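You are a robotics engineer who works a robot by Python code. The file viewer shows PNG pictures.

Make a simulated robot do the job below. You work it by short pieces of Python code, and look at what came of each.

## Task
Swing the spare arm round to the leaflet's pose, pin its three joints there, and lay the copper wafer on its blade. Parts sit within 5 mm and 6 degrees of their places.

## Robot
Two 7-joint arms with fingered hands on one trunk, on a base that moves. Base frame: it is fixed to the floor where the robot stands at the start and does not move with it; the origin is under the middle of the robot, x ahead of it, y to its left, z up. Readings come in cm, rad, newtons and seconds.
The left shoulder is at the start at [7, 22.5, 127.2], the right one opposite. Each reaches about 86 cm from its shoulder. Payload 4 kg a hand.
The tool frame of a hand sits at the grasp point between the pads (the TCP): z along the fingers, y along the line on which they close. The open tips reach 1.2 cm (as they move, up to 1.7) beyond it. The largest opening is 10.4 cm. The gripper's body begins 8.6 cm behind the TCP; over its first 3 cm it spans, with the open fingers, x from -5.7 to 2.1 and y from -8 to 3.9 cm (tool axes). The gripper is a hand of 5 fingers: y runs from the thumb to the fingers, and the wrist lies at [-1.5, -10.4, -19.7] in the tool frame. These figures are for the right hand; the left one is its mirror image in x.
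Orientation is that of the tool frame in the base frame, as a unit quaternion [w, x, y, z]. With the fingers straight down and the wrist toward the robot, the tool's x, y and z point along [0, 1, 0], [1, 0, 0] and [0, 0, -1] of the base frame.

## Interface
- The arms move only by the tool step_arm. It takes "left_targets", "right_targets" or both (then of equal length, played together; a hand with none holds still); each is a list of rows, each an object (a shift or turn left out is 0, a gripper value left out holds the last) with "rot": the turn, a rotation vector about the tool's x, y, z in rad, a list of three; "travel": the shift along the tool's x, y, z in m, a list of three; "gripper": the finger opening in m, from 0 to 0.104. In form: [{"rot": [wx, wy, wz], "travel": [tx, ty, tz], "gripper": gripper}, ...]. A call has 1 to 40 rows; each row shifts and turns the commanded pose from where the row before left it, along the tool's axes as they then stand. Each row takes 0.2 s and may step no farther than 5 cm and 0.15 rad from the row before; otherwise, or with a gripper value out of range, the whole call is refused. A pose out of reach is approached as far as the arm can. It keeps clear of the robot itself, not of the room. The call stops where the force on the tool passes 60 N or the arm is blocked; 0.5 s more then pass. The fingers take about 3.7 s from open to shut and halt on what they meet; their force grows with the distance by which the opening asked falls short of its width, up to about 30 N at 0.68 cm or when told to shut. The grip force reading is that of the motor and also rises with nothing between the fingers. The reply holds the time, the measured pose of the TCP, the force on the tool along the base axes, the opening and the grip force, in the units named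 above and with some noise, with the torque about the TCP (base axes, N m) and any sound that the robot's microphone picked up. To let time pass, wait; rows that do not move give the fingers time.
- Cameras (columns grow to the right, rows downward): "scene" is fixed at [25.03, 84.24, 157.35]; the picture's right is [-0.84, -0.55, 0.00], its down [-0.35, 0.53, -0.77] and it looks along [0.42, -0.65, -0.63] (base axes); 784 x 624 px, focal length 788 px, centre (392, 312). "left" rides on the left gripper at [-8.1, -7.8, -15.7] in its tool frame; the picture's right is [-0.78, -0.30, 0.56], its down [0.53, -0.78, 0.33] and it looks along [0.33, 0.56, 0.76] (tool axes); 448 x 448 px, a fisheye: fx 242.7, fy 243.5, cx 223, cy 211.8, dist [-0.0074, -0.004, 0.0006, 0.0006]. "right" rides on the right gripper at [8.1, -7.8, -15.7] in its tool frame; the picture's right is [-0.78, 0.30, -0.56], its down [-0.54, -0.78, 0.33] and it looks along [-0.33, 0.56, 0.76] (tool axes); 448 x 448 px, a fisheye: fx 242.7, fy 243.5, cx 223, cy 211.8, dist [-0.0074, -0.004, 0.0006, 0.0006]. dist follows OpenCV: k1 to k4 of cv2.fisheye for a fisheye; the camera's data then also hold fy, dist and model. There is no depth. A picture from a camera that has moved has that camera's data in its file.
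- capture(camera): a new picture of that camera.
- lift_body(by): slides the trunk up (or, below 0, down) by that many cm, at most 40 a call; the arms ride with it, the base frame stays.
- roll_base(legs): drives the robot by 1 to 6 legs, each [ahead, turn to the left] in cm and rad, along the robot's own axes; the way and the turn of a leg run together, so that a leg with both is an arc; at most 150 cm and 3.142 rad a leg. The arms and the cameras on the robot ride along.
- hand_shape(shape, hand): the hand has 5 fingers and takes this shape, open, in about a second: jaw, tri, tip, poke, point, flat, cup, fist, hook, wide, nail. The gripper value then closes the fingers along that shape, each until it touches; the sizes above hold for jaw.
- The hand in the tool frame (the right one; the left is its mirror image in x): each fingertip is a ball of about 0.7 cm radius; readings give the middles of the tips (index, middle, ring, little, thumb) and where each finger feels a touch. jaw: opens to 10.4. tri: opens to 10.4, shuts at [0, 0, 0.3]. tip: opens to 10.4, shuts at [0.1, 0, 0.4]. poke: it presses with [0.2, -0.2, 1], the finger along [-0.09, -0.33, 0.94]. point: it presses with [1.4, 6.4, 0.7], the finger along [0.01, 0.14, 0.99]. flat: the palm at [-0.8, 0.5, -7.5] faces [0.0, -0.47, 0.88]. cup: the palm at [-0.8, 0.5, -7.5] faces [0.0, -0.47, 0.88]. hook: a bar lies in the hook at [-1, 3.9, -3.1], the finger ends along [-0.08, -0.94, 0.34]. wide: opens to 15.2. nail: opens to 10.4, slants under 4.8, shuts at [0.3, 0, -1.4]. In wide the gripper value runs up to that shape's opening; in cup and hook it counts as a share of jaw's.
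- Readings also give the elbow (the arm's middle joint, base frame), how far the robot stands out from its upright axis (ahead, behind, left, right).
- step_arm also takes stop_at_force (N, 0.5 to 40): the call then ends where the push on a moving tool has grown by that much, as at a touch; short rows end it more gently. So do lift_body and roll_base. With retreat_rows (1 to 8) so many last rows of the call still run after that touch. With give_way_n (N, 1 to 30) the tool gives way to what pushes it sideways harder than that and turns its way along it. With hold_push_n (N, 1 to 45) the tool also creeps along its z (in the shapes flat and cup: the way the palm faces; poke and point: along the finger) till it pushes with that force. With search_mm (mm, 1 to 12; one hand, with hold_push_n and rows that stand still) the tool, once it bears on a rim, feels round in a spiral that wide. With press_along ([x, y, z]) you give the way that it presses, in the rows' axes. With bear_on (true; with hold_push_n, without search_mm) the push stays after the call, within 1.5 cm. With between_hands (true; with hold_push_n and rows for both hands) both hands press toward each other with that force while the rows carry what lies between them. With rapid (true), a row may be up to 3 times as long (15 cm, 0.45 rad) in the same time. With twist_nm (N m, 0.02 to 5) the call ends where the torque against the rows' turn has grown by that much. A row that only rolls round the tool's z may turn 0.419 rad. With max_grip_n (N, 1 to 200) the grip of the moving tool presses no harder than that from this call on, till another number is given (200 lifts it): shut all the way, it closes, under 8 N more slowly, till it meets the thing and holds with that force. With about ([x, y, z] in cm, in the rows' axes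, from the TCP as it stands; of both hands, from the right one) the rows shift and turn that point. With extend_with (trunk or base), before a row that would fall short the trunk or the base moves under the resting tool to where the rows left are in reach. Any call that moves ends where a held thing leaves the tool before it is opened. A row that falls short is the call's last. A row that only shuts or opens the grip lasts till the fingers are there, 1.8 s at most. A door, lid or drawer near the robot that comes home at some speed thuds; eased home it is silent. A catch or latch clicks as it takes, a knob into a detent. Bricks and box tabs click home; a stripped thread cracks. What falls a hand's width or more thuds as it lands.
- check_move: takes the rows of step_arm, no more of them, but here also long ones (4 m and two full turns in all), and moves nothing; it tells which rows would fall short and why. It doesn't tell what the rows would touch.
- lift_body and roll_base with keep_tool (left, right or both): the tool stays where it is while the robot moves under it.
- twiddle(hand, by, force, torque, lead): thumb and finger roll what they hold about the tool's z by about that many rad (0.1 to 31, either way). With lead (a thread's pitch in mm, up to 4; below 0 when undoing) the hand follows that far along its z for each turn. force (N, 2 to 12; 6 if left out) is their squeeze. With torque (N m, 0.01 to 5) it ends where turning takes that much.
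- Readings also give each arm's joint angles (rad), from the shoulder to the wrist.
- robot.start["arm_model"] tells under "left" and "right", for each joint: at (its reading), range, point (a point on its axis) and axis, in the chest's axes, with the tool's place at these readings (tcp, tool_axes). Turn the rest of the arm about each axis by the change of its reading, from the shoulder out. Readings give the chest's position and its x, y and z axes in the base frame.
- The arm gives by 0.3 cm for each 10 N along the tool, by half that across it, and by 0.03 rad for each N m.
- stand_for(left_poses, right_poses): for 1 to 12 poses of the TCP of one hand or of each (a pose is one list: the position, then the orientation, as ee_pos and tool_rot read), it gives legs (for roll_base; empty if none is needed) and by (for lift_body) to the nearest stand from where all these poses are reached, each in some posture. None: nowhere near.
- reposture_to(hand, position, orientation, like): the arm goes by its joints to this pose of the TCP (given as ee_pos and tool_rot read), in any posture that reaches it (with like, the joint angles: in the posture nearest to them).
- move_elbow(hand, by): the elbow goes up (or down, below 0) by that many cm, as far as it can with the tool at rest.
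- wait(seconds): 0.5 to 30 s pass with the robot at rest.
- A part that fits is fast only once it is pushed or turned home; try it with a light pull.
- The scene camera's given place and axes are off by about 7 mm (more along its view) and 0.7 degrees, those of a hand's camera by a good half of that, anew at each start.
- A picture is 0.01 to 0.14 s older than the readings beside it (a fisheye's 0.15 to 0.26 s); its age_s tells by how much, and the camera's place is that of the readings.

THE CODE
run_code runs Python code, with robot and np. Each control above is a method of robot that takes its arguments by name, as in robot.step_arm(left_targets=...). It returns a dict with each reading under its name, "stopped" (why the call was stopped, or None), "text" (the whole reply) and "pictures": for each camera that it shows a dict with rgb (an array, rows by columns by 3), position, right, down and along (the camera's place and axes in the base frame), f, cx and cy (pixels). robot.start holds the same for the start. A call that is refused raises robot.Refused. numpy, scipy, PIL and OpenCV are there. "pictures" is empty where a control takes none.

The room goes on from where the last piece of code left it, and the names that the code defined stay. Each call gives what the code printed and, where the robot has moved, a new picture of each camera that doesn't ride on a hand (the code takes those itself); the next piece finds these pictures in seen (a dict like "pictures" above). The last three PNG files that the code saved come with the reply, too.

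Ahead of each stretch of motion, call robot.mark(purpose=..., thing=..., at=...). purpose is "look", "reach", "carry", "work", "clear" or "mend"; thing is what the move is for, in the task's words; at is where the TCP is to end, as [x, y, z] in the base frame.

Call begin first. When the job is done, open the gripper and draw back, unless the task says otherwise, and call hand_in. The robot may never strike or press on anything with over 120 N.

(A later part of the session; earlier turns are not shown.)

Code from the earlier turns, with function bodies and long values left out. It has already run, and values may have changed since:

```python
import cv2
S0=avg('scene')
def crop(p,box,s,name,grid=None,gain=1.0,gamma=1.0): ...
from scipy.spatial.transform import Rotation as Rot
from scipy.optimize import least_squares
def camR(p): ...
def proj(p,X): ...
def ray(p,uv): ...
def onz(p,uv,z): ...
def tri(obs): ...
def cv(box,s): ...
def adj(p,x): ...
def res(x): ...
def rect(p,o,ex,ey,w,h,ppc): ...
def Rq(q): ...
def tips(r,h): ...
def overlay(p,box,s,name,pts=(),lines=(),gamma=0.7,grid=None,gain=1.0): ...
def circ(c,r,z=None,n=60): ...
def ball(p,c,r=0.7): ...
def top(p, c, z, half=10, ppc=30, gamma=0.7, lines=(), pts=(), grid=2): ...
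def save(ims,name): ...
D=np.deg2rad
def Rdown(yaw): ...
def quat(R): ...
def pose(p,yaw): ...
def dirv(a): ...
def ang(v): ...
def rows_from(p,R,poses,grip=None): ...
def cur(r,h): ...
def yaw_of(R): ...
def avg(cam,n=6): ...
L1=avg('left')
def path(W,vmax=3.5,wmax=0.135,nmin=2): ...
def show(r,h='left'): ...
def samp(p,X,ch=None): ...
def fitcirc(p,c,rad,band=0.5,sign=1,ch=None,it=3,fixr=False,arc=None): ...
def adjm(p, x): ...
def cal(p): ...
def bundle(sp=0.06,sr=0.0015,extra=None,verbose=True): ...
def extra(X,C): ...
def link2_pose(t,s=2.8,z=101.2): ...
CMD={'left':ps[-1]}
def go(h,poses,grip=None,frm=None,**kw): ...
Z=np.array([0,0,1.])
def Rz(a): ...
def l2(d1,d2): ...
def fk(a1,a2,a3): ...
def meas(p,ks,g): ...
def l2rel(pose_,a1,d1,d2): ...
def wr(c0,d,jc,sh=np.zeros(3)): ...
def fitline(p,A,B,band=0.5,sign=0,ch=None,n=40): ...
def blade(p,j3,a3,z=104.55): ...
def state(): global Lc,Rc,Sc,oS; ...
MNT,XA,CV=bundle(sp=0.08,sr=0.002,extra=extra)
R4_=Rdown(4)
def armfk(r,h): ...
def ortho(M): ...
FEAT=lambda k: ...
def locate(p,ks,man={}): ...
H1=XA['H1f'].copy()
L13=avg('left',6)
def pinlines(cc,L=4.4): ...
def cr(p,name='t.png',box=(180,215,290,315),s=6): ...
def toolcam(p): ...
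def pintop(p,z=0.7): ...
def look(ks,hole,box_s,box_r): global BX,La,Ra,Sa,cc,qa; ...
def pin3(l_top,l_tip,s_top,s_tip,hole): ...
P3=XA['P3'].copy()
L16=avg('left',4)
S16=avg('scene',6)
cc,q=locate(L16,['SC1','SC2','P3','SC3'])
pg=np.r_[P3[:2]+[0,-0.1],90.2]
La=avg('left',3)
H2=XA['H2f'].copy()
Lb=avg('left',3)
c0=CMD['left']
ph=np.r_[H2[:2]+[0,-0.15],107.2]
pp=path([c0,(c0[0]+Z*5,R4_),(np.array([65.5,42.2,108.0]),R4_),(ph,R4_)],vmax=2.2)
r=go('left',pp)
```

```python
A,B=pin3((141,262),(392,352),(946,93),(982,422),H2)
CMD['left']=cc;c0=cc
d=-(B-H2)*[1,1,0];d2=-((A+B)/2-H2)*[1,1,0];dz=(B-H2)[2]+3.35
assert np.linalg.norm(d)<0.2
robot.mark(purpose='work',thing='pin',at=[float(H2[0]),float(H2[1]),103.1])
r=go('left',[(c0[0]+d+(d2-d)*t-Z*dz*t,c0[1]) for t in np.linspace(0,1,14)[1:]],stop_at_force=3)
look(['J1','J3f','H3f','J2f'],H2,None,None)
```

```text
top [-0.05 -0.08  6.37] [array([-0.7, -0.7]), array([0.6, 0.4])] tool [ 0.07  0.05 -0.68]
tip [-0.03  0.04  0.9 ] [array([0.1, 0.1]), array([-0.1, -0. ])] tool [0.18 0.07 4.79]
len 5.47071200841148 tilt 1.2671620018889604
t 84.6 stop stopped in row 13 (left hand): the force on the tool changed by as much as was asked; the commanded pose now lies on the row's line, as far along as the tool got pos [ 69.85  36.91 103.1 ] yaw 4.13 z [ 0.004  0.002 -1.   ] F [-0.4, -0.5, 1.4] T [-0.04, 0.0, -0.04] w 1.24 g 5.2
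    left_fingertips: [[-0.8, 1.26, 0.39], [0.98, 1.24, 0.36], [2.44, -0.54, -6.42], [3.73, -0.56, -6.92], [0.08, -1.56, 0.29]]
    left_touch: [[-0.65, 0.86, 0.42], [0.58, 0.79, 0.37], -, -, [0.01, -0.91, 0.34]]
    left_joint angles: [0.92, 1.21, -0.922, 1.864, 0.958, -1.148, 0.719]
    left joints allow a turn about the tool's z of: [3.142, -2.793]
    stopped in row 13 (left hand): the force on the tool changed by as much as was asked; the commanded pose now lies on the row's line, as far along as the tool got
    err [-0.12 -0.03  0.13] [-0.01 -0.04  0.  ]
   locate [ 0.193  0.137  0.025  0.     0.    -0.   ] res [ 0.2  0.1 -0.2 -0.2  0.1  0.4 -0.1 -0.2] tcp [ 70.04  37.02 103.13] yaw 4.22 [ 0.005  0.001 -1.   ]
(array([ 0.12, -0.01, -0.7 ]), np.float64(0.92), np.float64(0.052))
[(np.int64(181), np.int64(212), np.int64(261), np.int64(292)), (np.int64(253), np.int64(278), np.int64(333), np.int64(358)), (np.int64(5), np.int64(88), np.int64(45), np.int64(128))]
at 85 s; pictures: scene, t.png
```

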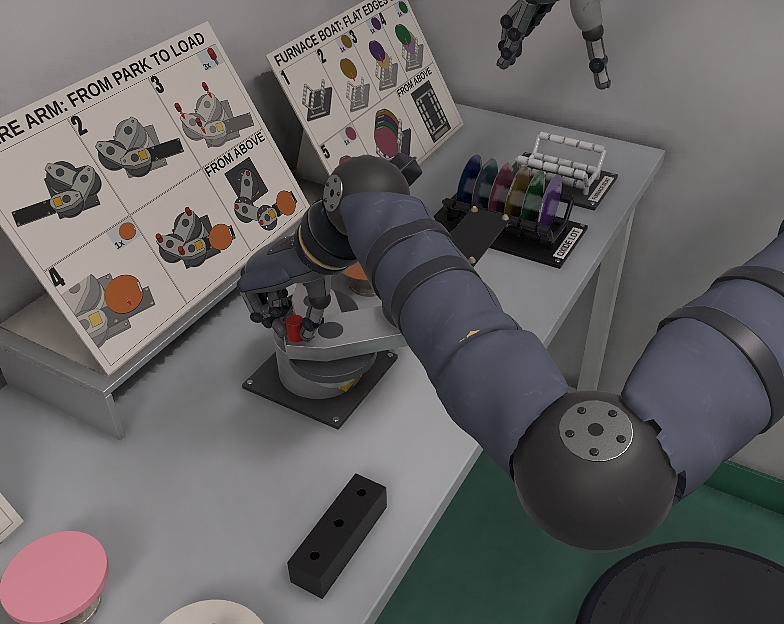

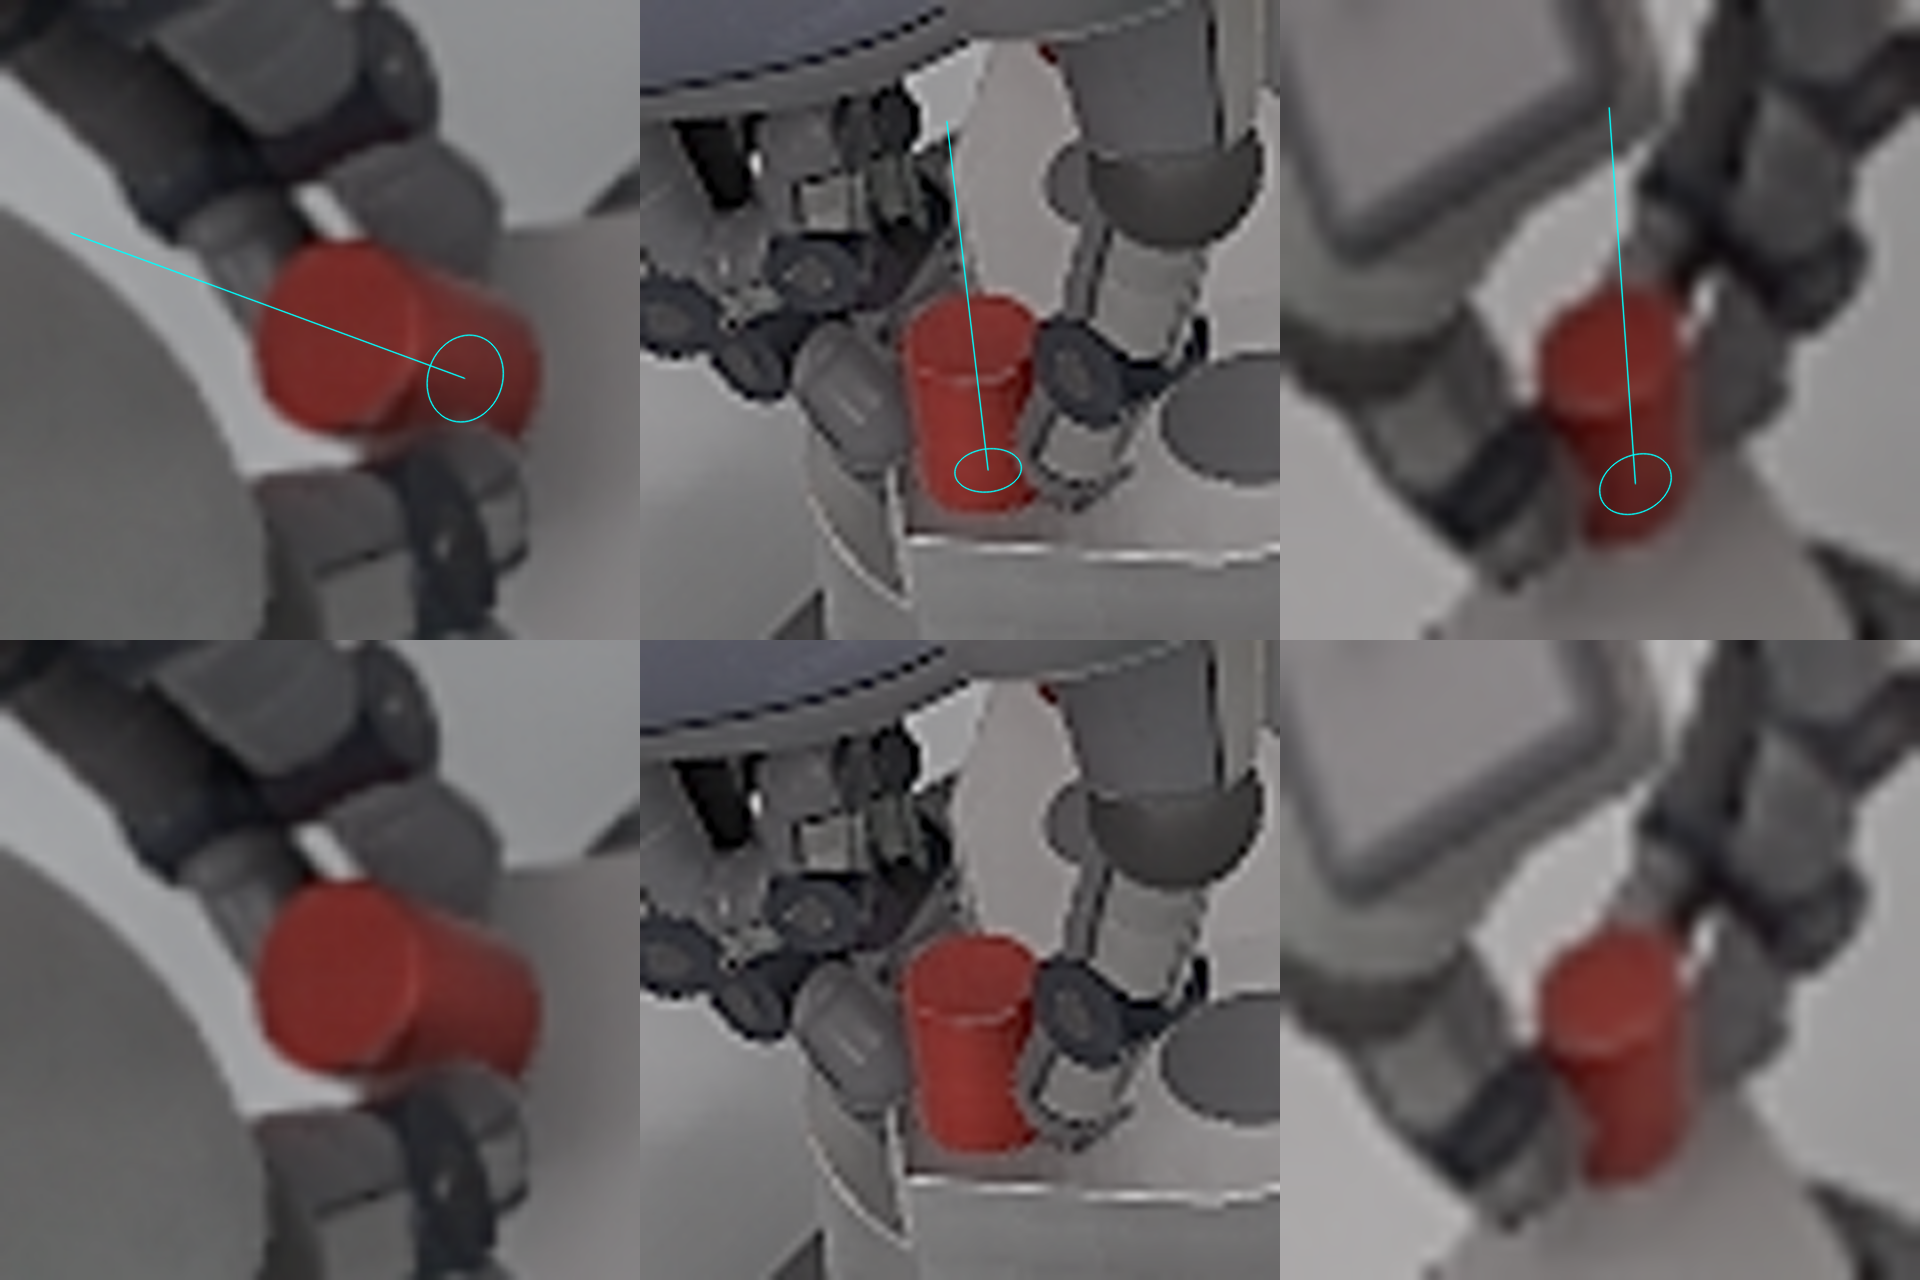

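```python
Ra=avg('right',8);qR=cal(Ra)
save([top(qR,(16,0),26,32,16,gamma=0.6,grid=5,lines=[circ([14,0,26],27)])],'a.png')
save([top(qR,(34,15),27,8,50,gamma=0.6,grid=2,lines=[circ([14,0,26],27)])],'t.png')
PH=np.array([32.9,14.7,27.0])
def Rpick(th,az=30,flip=False):
    u=dirv(az);z=np.sin(D(th))*u-np.cos(D(th))*Z;y=dirv(az-90+(180 if flip else 0));return np.c_[np.cross(y,z),y,z]
c0=cur(r,'left')
for th in (0,20,45):
  for dz in (0.3,4,10):
    W=[(np.array([40,42,112.]),Rdown(-20)),(np.array([32,35,70.]),Rdown(-50)),(PH+Z*dz,Rpick(th))]
    print(th,dz,robot.check_move(left_targets=rows_from(*c0,W))['text'],'\n')
```

```text
0 0.3 left hand would fall short: row 3 (row 3: the arm is stretched; short by 18.9 cm and 0.07 rad; no clear posture reaches the last pose from here; it does with the base -10.0 cm ahead and 0.0 to the left and the trunk moved by -30.0; with extend_with the robot looks for a place from which the rows are in reach)
left fingertips at the last pose, as now bent (base frame): [[32.8, 12.9, 27.0], [34.3, 13.7, 27.0], [34.8, 16.1, 33.8], [35.8, 16.8, 34.3], [32.2, 15.7, 27.1]] 

0 4 left hand would fall short: row 3 (row 3: the arm is stretched; short by 15.0 cm and 0.052 rad; the last pose is in reach with the trunk moved by -20.0 cm; with extend_with the robot looks for a place from which the rows are in reach)
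left fingertips at the last pose, as now bent (base frame): [[32.8, 12.9, 30.7], [34.3, 13.7, 30.7], [34.8, 16.1, 37.5], [35.8, 16.8, 38.0], [32.2, 15.8, 30.8]] 

0 10 left hand would fall short: row 3 (row 3: the arm is stretched; short by 8.3 cm and 0.035 rad; the last pose is in reach with the trunk moved by -15.0 cm; with extend_with the robot looks for a place from which the rows are in reach)
left fingertips at the last pose, as now bent (base frame): [[32.8, 12.9, 36.7], [34.3, 13.7, 36.7], [34.8, 16.1, 43.5], [35.8, 16.8, 44.0], [32.2, 15.8, 36.8]] 

20 0.3 left hand would fall short: row 3 (row 3: joint 7 at its end (1 is at the shoulder); short by 18.9 cm and 0.157 rad; no clear posture reaches the last pose from here; it does with the base -10.0 cm ahead and 0.0 to the left and the trunk moved by -30.0; with extend_with the robot looks for a place from which the rows are in reach)
left fingertips at the last pose, as now bent (base frame): [[33.0, 13.0, 26.7], [34.4, 13.8, 27.3], [32.8, 14.9, 34.2], [33.5, 15.5, 35.1], [32.3, 15.8, 27.1]] 

20 4 left hand would fall short: row 3 (row 3: joint 7 at its end (1 is at the shoulder); short by 15.4 cm and 0.122 rad; the last pose is in reach with the trunk moved by -20.0 cm; with extend_with the robot looks for a place from which the rows are in reach)
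left fingertips at the last pose, as now bent (base frame): [[33.0, 13.0, 30.4], [34.4, 13.8, 31.0], [32.8, 14.9, 37.9], [33.5, 15.5, 38.8], [32.3, 15.8, 30.8]] 

20 10 left hand would fall short: row 3 (row 3: joint 7 at its end (1 is at the shoulder); short by 9.5 cm and 0.105 rad; the last pose is in reach with the trunk moved by -15.0 cm; with extend_with the robot looks for a place from which the rows are in reach)
left fingertips at the last pose, as now bent (base frame): [[33.0, 13.0, 36.4], [34.4, 13.8, 37.0], [32.8, 15.0, 43.9], [33.6, 15.5, 44.8], [32.3, 15.8, 36.8]] 

45 0.3 left hand would fall short: row 3 (row 3: joint 7 at its end (1 is at the shoulder); short by 23.4 cm and 0.384 rad; no clear posture reaches the last pose from here; it does with the base -10.0 cm ahead and 0.0 to the left and the trunk moved by -30.0; with extend_with the robot looks for a place from which the rows are in reach)
left fingertips at the last pose, as now bent (base frame): [[33.3, 13.1, 26.5], [34.3, 13.7, 27.7], [30.2, 13.5, 33.7], [30.6, 13.8, 34.9], [32.4, 15.8, 27.2]] 

45 4 left hand would fall short: row 3 (row 3: joint 7 at its end (1 is at the shoulder); short by 20.5 cm and 0.367 rad; the last pose is in reach with the trunk moved by -25.0 cm; with extend_with the robot looks for a place from which the rows are in reach)
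left fingertips at the last pose, as now bent (base frame): [[33.3, 13.1, 30.2], [34.3, 13.7, 31.4], [30.2, 13.5, 37.4], [30.6, 13.8, 38.6], [32.4, 15.8, 30.9]] 

45 10 left hand would fall short: row 3 (row 3: joint 7 at its end (1 is at the shoulder); short by 15.9 cm and 0.332 rad; the last pose is in reach with the trunk moved by -20.0 cm; with extend_with the robot looks for a place from which the rows are in reach)
left fingertips at the last pose, as now bent (base frame): [[33.3, 13.2, 36.2], [34.3, 13.8, 37.4], [30.3, 13.5, 43.4], [30.6, 13.8, 44.6], [32.4, 15.9, 36.9]]
at 85 s; pictures: scene, a.png, t.png
```

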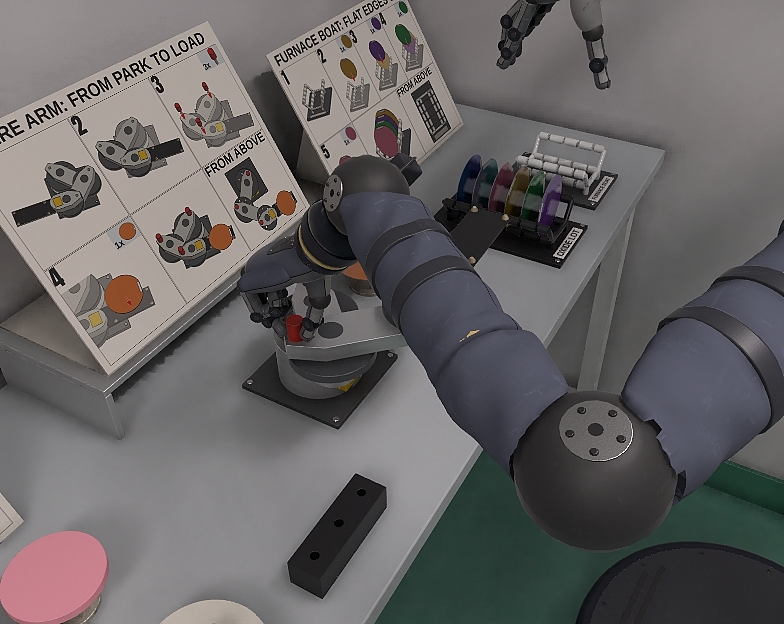

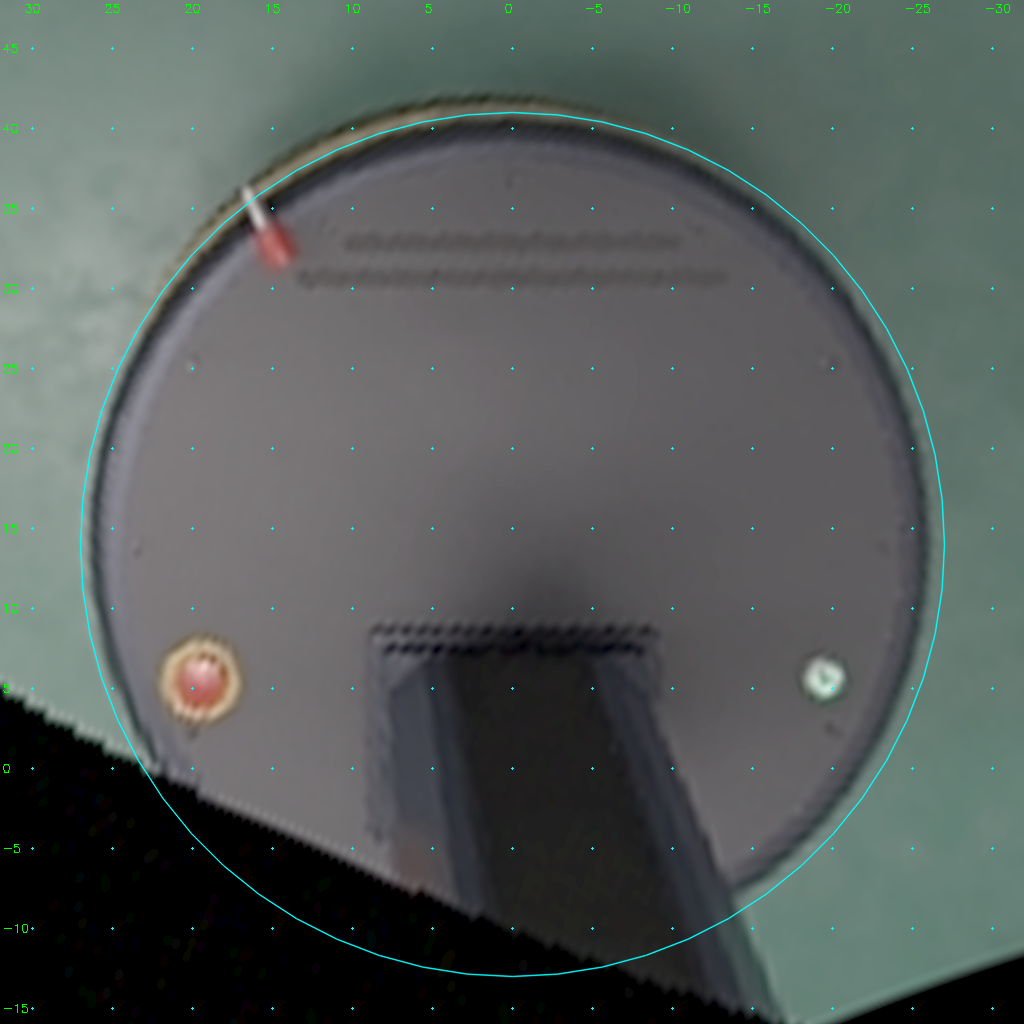

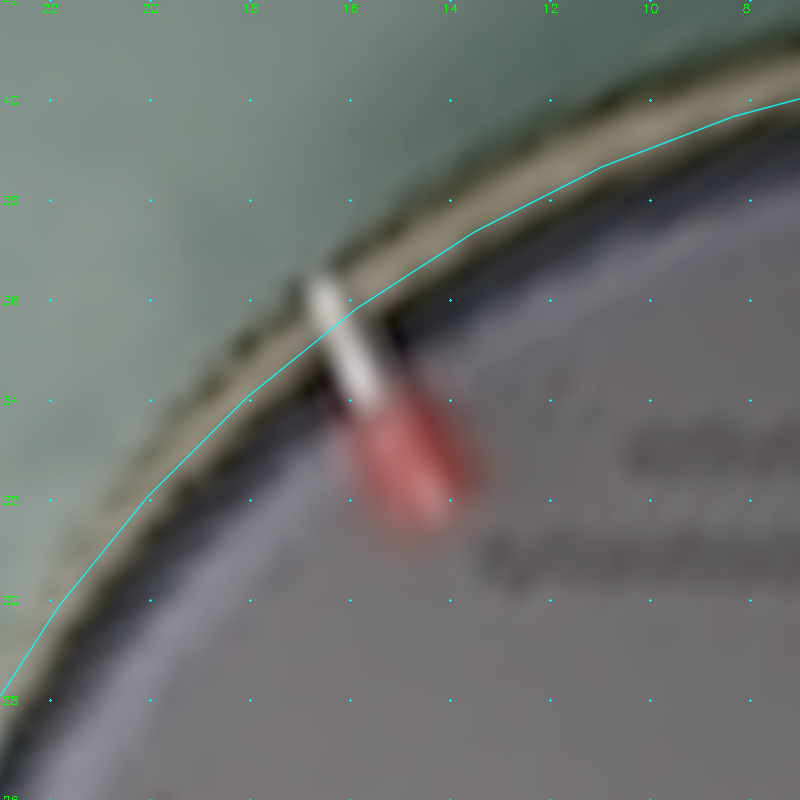

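```python
import time
def okpose(p,R,h='left'):
    W=[(np.array([40,42,112.]),Rdown(-20)),(np.array([32,35,70.]),Rdown(-50)),(np.array(p,float),R)]
    t=robot.check_move(left_targets=rows_from(*c0,W))['text']
    return 'the last pose is in reach with' in t or 'every row' in t
t0=time.time()
for th in (0,45,-30):
    lo,hi=27,31.5
    for i in range(5):
        m=(lo+hi)/2
        if okpose([32.7,14.7,m],Rpick(th)): hi=m
        else: lo=m
    print(th,lo,hi,time.time()-t0)
```

```text
0 27.421875 27.5625 5.762390851974487
45 27.984375 28.125 11.53713870048523
-30 27.84375 27.984375 17.52550196647644
at 85 s; pictures: scene
```

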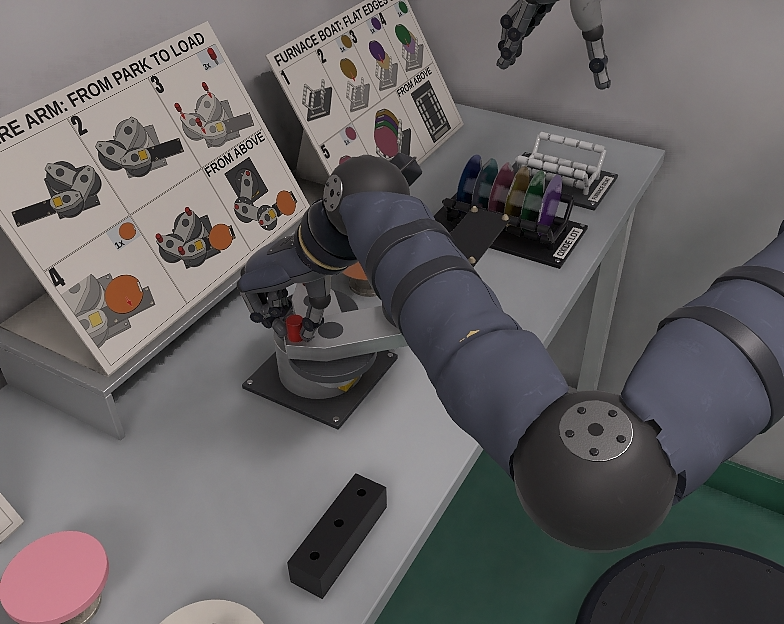

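```python
print(onz(cal(S0),[(424,225),(559,268),(589,225)],85.8).round(1))
PH=np.array([32.7,14.7,27.0])
def Rins(th,yaw=4):
    # pin axis in tool = cos(th) x + sin(th) z must point down
    return Rdown(yaw)@Rot.from_euler('y',-(90-th),degrees=True).as_matrix()
print(Rins(0).round(2),Rins(45)@np.array([np.cos(D(45)),0,np.sin(D(45))]))
for th in (0,15,30,45):
    W=[(c0[0]+Z*4,c0[1]),(np.array([58,44,110.]),Rdown(0)),(np.array([41,42,100.]),Rdown(-15)),(np.array([35,28,75.]),Rdown(-45)),(PH+Z*(26+8),Rpick(th)),(PH+Z*26.5,Rpick(th))]
    W2=[(PH+Z*(26+8),Rpick(th)),(np.array([36,30,78.]),Rins((th+90)/2,-30)),(np.array([42,42,105.]),Rins(th)),(np.array([60,30,112.]),Rins(th)),(np.array([60,30,107.]),Rins(th))]
    print(th,robot.check_move(left_targets=rows_from(*c0,W))['text'].split('left fingertips')[0])
    print(th,robot.check_move(left_targets=rows_from(*c0,W+W2))['text'].split('left fingertips')[0])
cR=cur(r,'right')
for d in ([0,0,12],[0,-5,8],[-4,-5,12]):
    print(d,robot.check_move(right_targets=rows_from(*cR,[(cR[0]+d,cR[1])]))['text'].split('right fingertips')[0])
```

```text
[[ 82.6 -10.   85.8]
 [ 58.7 -10.9  85.8]
 [ 59.6 -24.7  85.8]]
[[-0.    1.    0.07]
 [ 0.    0.07 -1.  ]
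 [-1.    0.   -0.  ]] [ 0. -0. -1.]
0 every row is in reach

0 every row is in reach

15 every row is in reach

15 every row is in reach

30 every row is in reach

30 every row is in reach

45 every row is in reach

45 every row is in reach

[0, 0, 12] every row is in reach

[0, -5, 8] every row is in reach

[-4, -5, 12] every row is in reach
at 85 s; pictures: scene
```

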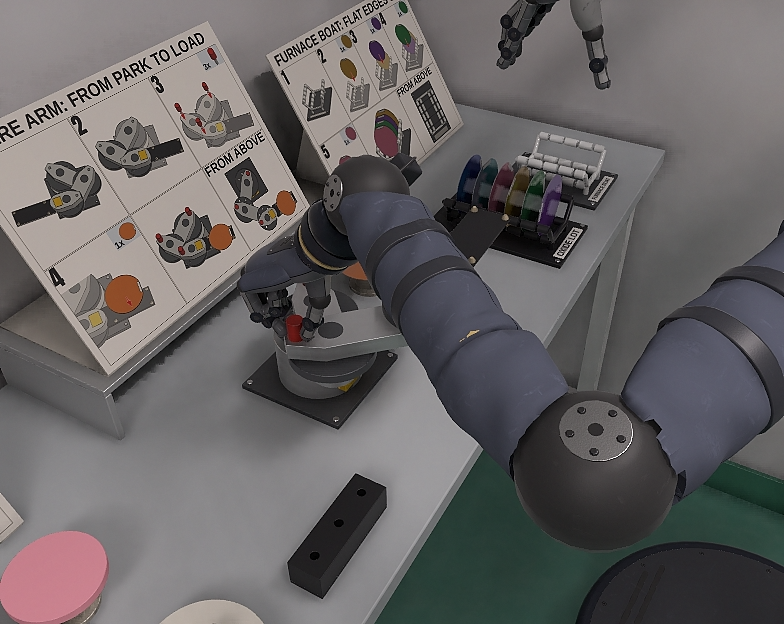

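```python
robot.mark(purpose='clear',thing='pin',at=[float(H2[0]),float(H2[1]),107])
CMD['left']=cc
r=go('left',[CMD['left']],grip=3.8)
c0=CMD['left']
robot.mark(purpose='mend',thing='pin',at=[32.7,14.7,27.5])
W=[c0,(c0[0]+Z*3.5,c0[1]),(np.array([58,44,108.]),Rdown(0)),(np.array([41,42,99.]),Rdown(-15)),(np.array([35,28,78.]),Rdown(-45)),(PH+Z*(26+14),Rpick(0))]
pp=path(W,vmax=3.2);n=len(pp);print(n)
cR=cur(r,'right');s=np.clip(np.arange(1,n+1)/(n*0.8),0,1);s=3*s**2-2*s**3
pr=[(cR[0]+np.array([0,-1.5,12])*t,cR[1]) for t in s]
rl,rr_=rows_from(*c0,pp),rows_from(*cR,pr)
print(robot.check_move(left_targets=rl,right_targets=rr_)['text'].split('left fingertips')[0])
r=robot.step_arm(left_targets=rl,right_targets=rr_);show(r);show(r,'right');print(r['left_elbow'],r['right_elbow'],r['chest position'])
CMD['left']=pp[-1];CMD['right']=pr[-1]
L17=avg('left',6);R17=avg('right',4);S17=avg('scene',6)
crop(L17,(0,0,448,448),2.5,'a.png',gamma=0.7);crop(R17,(0,0,448,448),2.5,'t.png',gamma=0.7);
```

```text
t 86.3 stop None pos [ 69.85  36.99 102.92] yaw 4.13 z [ 0.004  0.002 -1.   ] F [0.2, 0.2, -0.3] T [0.0, -0.01, 0.01] w 3.68 g 0.1
    left_mean force: [0.18, -0.33, 0.48]
    left_fingertips: [[-0.79, 2.6, 0.48], [0.96, 2.56, 0.41], [2.52, -0.6, -5.61], [3.6, -0.84, -6.3], [0.01, -2.66, 0.34]]
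    left_joint angles: [0.918, 1.211, -0.922, 1.862, 0.96, -1.147, 0.717]
    right_mean force: [-0.07, 0.1, 0.07]
    left joints allow a turn about the tool's z of: [3.142, -2.793]
    err [-0.19 -0.03 -0.21] [ 0.02  0.07 -0.09]
28
every row is in reach

t 92.9 stop None pos [32.25 14.36 67.03] yaw -59.62 z [ 0.002 -0.001 -1.   ] F [0.4, 0.0, -0.5] T [0.03, 0.02, 0.0] w 3.68 g 0.0
    left_fingertips: [[-0.79, 2.6, 0.48], [0.96, 2.56, 0.41], [2.53, -0.73, -5.56], [3.66, -0.8, -6.23], [0.01, -2.66, 0.34]]
    left_joint angles: [0.613, 0.853, -2.136, 1.866, -0.688, -0.569, 1.457]
    left joints allow a turn about the tool's z of: [0.873, -3.665]
    right joints allow a turn about the tool's z of: [1.396, -1.222]
t 92.9 stop None pos [ 57.81   1.57 134.37] yaw -0.08 z [ 0.  0. -1.] F [0.8, 0.6, -0.1] T [0.03, -0.03, 0.01] w 10.38 g 0.0
    right_fingertips: [[0.6, 5.78, 0.35], [-1.17, 5.88, 0.38], [-2.72, 5.9, 0.04], [-4.3, 5.73, -1.87], [0.01, -5.89, 0.22]]
    right_joint angles: [2.194, 0.29, -1.379, 1.759, -1.557, 1.758, -1.674]
    left joints allow a turn about the tool's z of: [0.873, -3.665]
    right joints allow a turn about the tool's z of: [1.396, -1.222]
[33.28, 46.4, 107.95] [47.06, -30.1, 146.42] [13.99, 0.04, 127.36]
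at 93 s; pictures: scene, a.png, t.png
```

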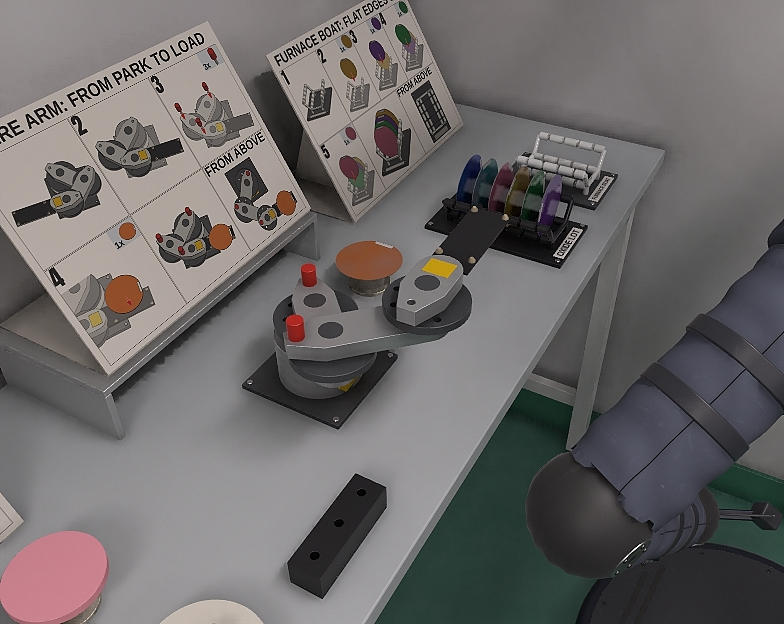

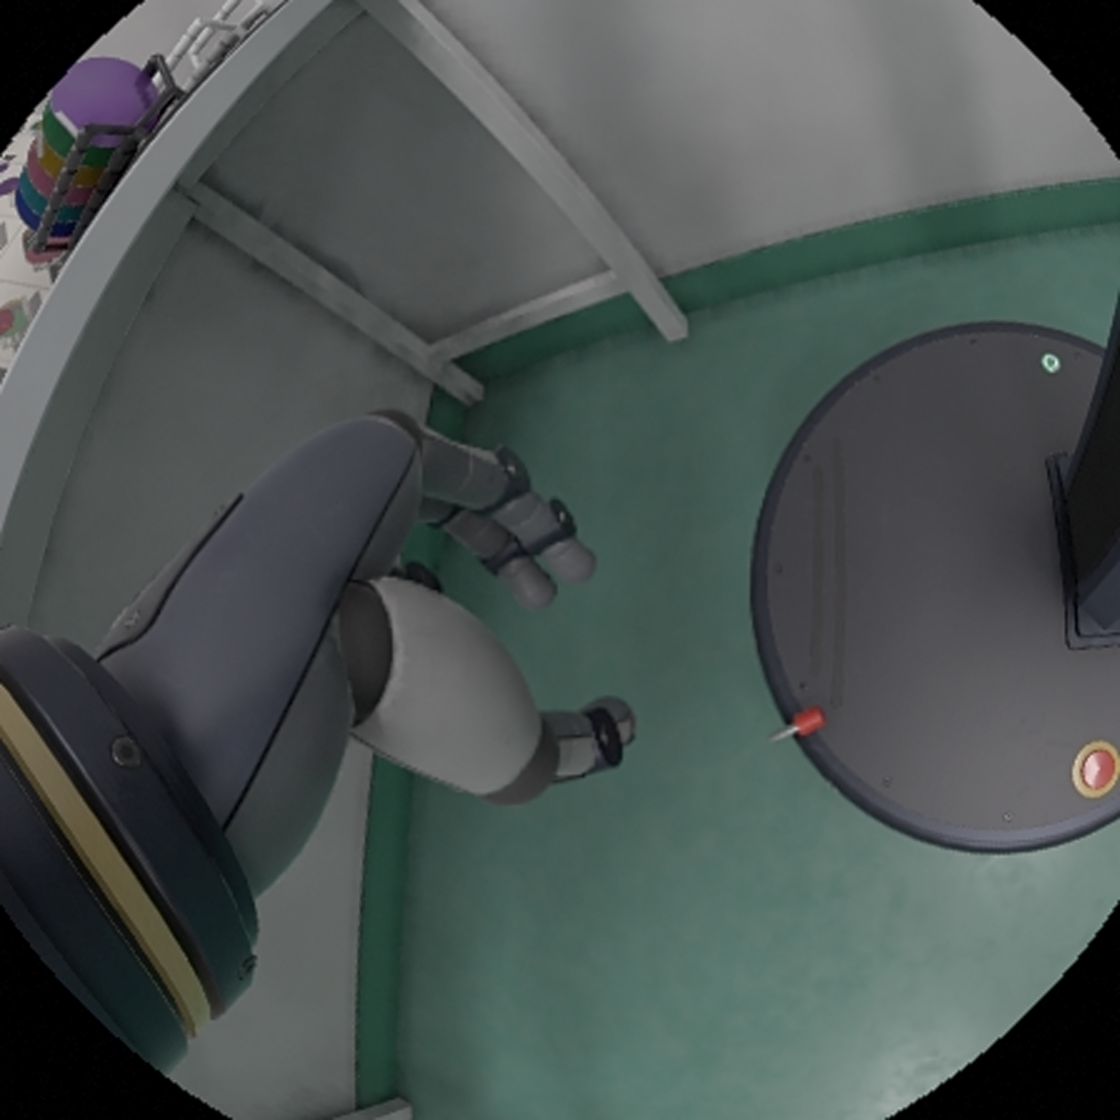

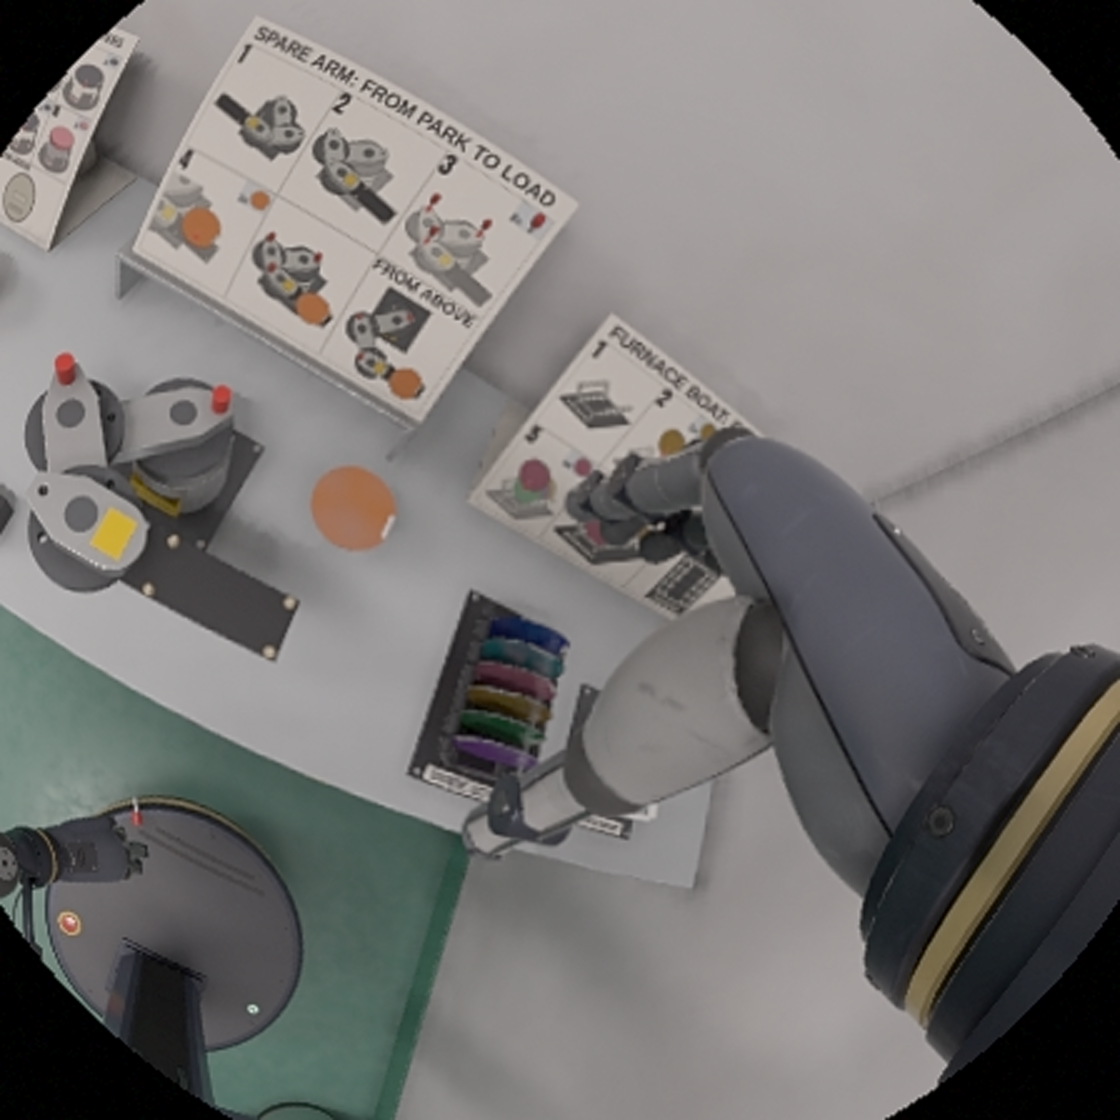

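```python
r17=r
r=robot.lift_body(by=-26);show(r);print(r['left_elbow'],r['right_ee_pos'],r['chest position'],r['chest axes']);r18=r
L18=avg('left',6);R18=avg('right',6)
crop(L18,(0,0,448,448),2.5,'a.png',gamma=0.7);crop(R18,(0,0,448,448),2.5,'b.png',gamma=0.7)
save([top(cal(p),(34,15),27,6,50,gamma=0.6,grid=2) for p in (L17,L18)],'t.png')
c0=cur(r,'left')
for z in (29,28.5,28,27.5,27.2):
    print(z,robot.check_move(left_targets=rows_from(*c0,[(np.r_[PH[:2],z],Rpick(0))]))['text'].split('left fingertips')[0])
```

```text
t 96.6 stop None pos [32.38 14.32 41.19] yaw -59.62 z [ 0.002 -0.001 -1.   ] F [0.3, 0.0, -0.2] T [-0.02, -0.04, 0.02] w 3.68 g 0.0
    left_fingertips: [[-0.79, 2.6, 0.48], [0.96, 2.56, 0.41], [2.53, -0.73, -5.56], [3.66, -0.8, -6.23], [0.01, -2.66, 0.34]]
    left_joint angles: [0.628, 0.85, -2.159, 1.866, -0.698, -0.576, 1.48]
[33.59, 46.1, 82.48] [57.82, 1.54, 108.41] [13.93, 0.04, 101.47] [[1.0, -0.0013, 0.0001], [0.0013, 1.0, 0.0], [-0.0001, 0.0, 1.0]]
29 every row is in reach

28.5 every row is in reach

28 every row is in reach

27.5 left hand would fall short: row 1 (row 1: the arm would meet the robot's body; short by 0.4 cm and 0.0 rad; no clear posture reaches the last pose from here; it does with the base -10.0 cm ahead and 0.0 to the left; with extend_with the robot looks for a place from which the rows are in reach)

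27.2 left hand would fall short: row 1 (row 1: the arm would meet the robot's body; short by 0.7 cm and 0.0 rad; no clear posture reaches the last pose from here; it does with the base -10.0 cm ahead and 0.0 to the left; with extend_with the robot looks for a place from which the rows are in reach)
at 97 s; pictures: scene, a.png, b.png, t.png
```

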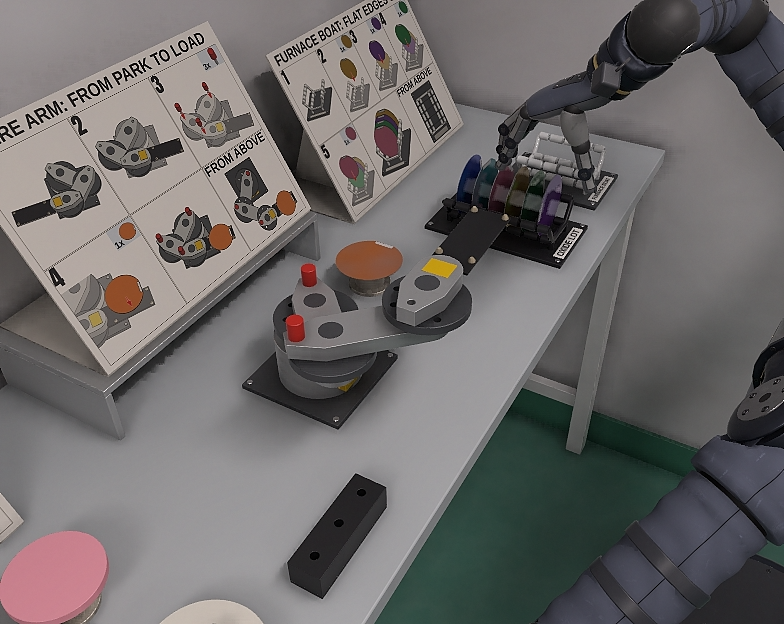

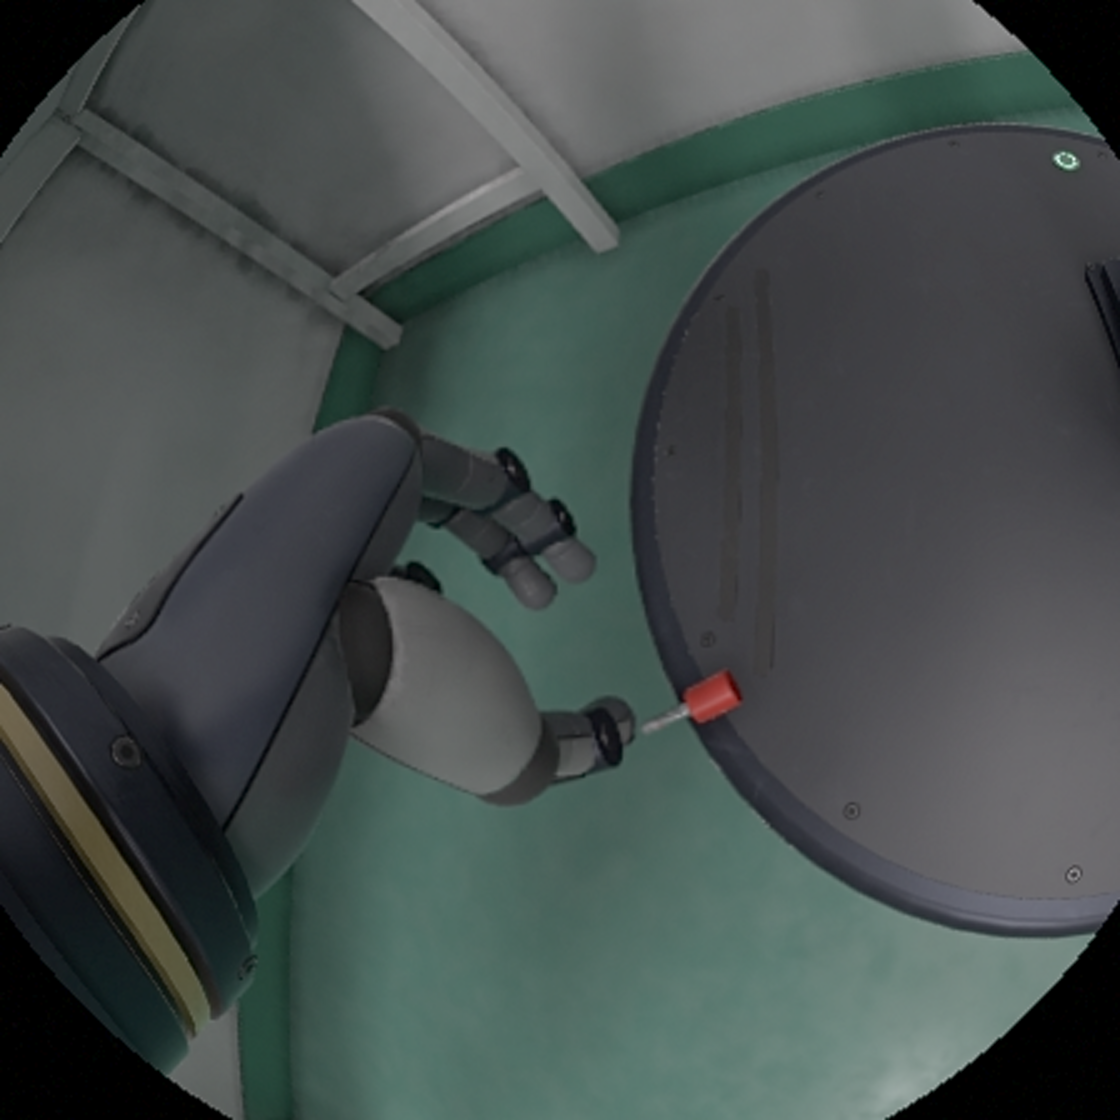

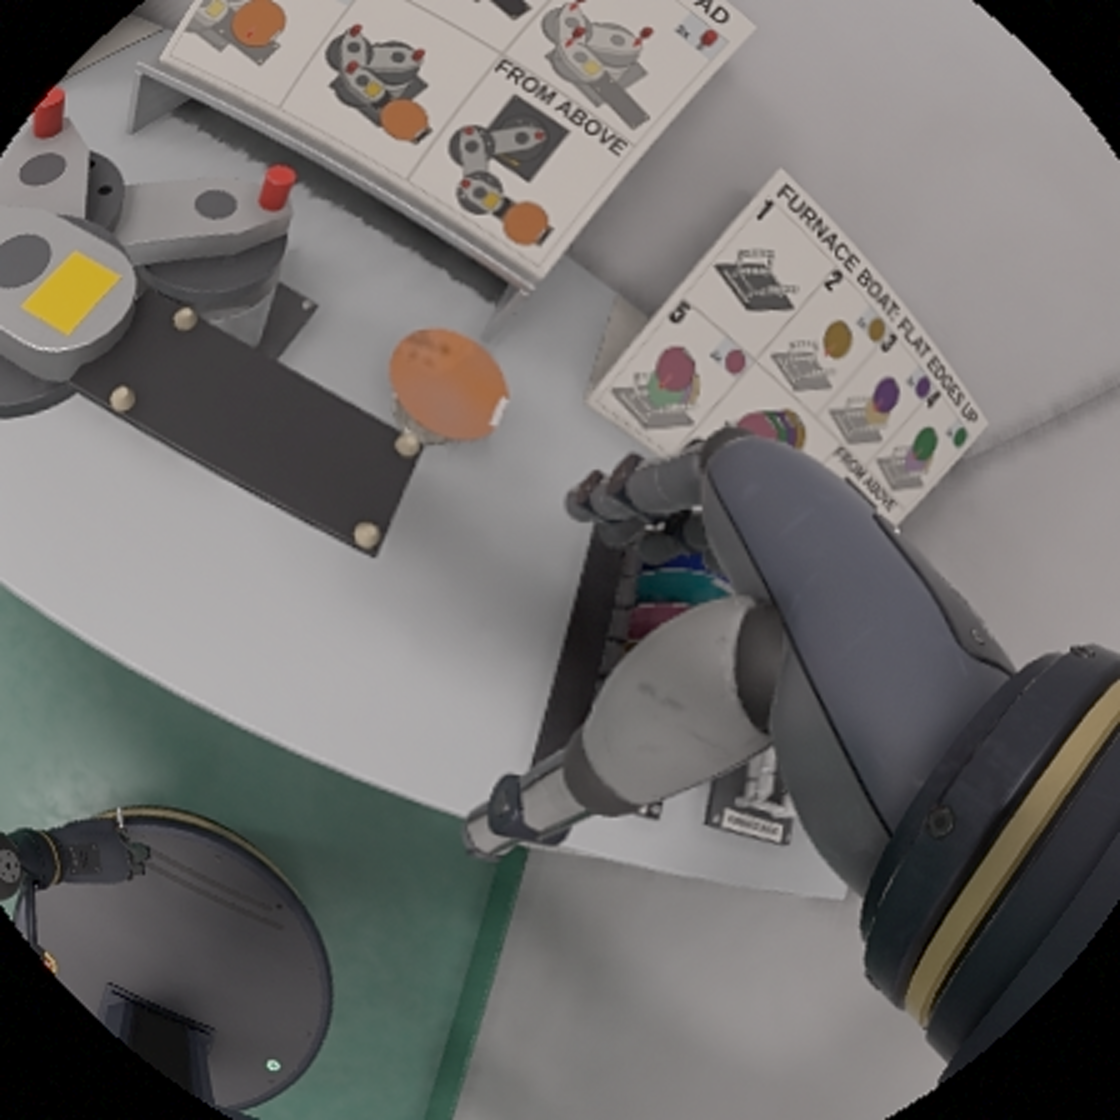

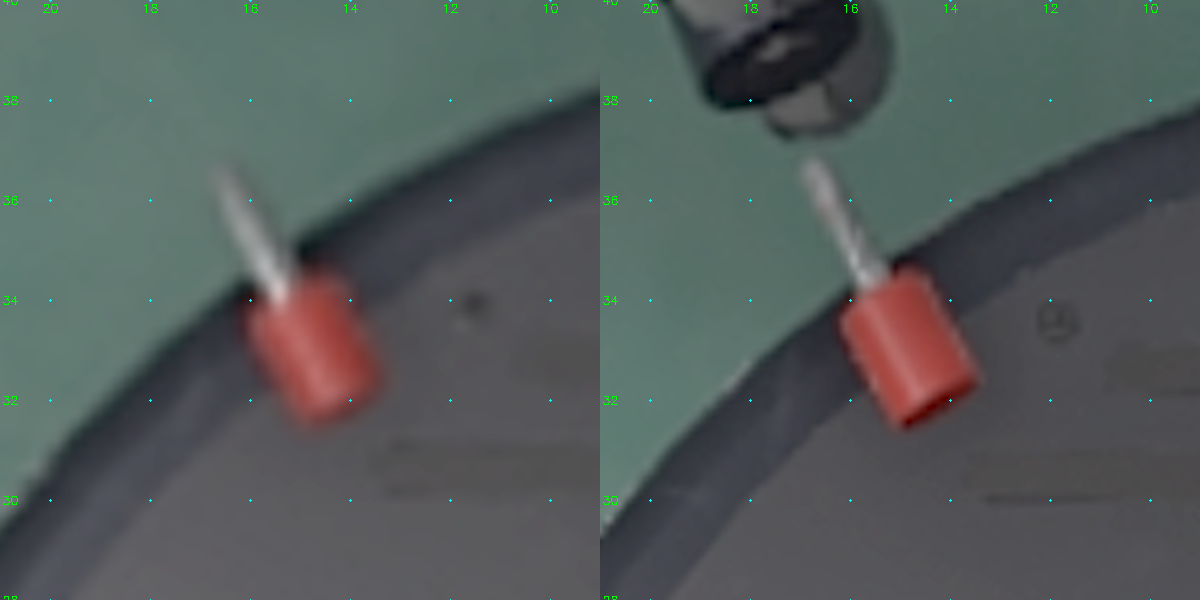

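```python
from scipy.spatial import ConvexHull
def pin_sil(q,c,u,R=0.95,Lh=2.35):
    u=u/np.linalg.norm(u);e=np.cross(u,[0.3,0.2,0.93]);e/=np.linalg.norm(e);g_=np.cross(u,e);t=np.linspace(0,2*np.pi,48,endpoint=False)
    ring=R*(np.outer(np.cos(t),e)+np.outer(np.sin(t),g_));X=np.r_[c-u*Lh/2+ring,c+u*Lh/2+ring]
    uv=proj(q,X);return ConvexHull(uv),X
def red_edge(p,uv0,w=30):
    a_=p['rgb'].astype(np.float32);x0,y0=int(uv0[0])-w,int(uv0[1])-w;x0=max(x0,0);b_=a_[y0:y0+2*w,x0:x0+2*w]
    m=b_[...,0]-0.5*(b_[...,1]+b_[...,2]);s=6;m=cv2.resize(m,None,fx=s,fy=s,interpolation=cv2.INTER_CUBIC)
    loc=cv2.dilate(m,np.ones((25,25),np.uint8));bw=((m>0.5*loc)&(m>14)).astype(np.uint8)
    cs,_=cv2.findContours(bw,cv2.RETR_EXTERNAL,cv2.CHAIN_APPROX_NONE);c_=max(cs,key=cv2.contourArea)[::4,0,:]
    return (c_+0.5)/s-0.5+[x0,y0]
def fit_lying(ps_,c,az,Lh=None):
    Q=[cal(p) for p in ps_];E=[red_edge(p,proj(q,c)[0]) for p,q in zip(ps_,Q)]
    def res(x):
        o=[]
        for q,e in zip(Q,E):
            h,_=pin_sil(q,x[:3],dirv(x[3]),Lh=x[4]);o.append((e@h.equations[:,:2].T+h.equations[:,2]).max(1))
        return np.r_[np.concatenate(o),(x[4]-2.35)*10]
    s=least_squares(res,np.r_[c,az,2.35],loss='soft_l1',f_scale=0.3,diff_step=1e-4);print(s.x.round(2),np.abs(s.fun).mean().round(2));return s.x
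x=fit_lying([L18],np.array([33,14.8,27.]),28);x=fit_lying([L17,L18],np.array([33,14.8,27.]),28)
PH=np.array([33.05,14.8,27.0]);AZ=28
CMD['left']=cur(r,'left')
r=go('left',path([CMD['left'],(PH+Z*3.6,Rpick(0,AZ))],vmax=2.0))
L19=avg('left',8)
x=fit_lying([L19],PH,28);x=fit_lying([L18,L19],PH,28)
q=cal(L19);overlay(q,(170,190,310,330),7,'a.png',tips(r,'left'),[np.array([x[:3]-1.17*dirv(x[3]),x[:3]+4.4*dirv(x[3])])],gamma=0.6)
save([top(cal(p),(34,15),27,6,50,gamma=0.6,grid=2) for p in (L18,L19)],'t.png')
```

```text
[33.7  14.73 25.22 28.63  2.28] 0.15
[33.28 14.8  26.29 28.22  2.18] 0.34
t 98.6 stop None pos [33.06 14.9  30.51] yaw -62.12 z [-0.002 -0.    -1.   ] F [0.0, 0.8, 0.6] T [0.0, -0.02, -0.05] w 3.68 g 0.0
    left_fingertips: [[-0.79, 2.6, 0.48], [0.96, 2.56, 0.41], [2.53, -0.73, -5.56], [3.66, -0.8, -6.23], [0.01, -2.66, 0.34]]
    left_joint angles: [0.394, 0.675, -1.946, 1.377, -1.115, -0.344, 1.833]
    left joints allow a turn about the tool's z of: [0.175, -3.665]
    err [ 0.01  0.1  -0.09] [-0.03  0.11 -0.12]
[33.45 14.61 25.91 28.38  2.44] 0.17
[33.19 14.72 26.41 28.34  2.33] 0.43
at 99 s; pictures: scene, a.png, t.png
```

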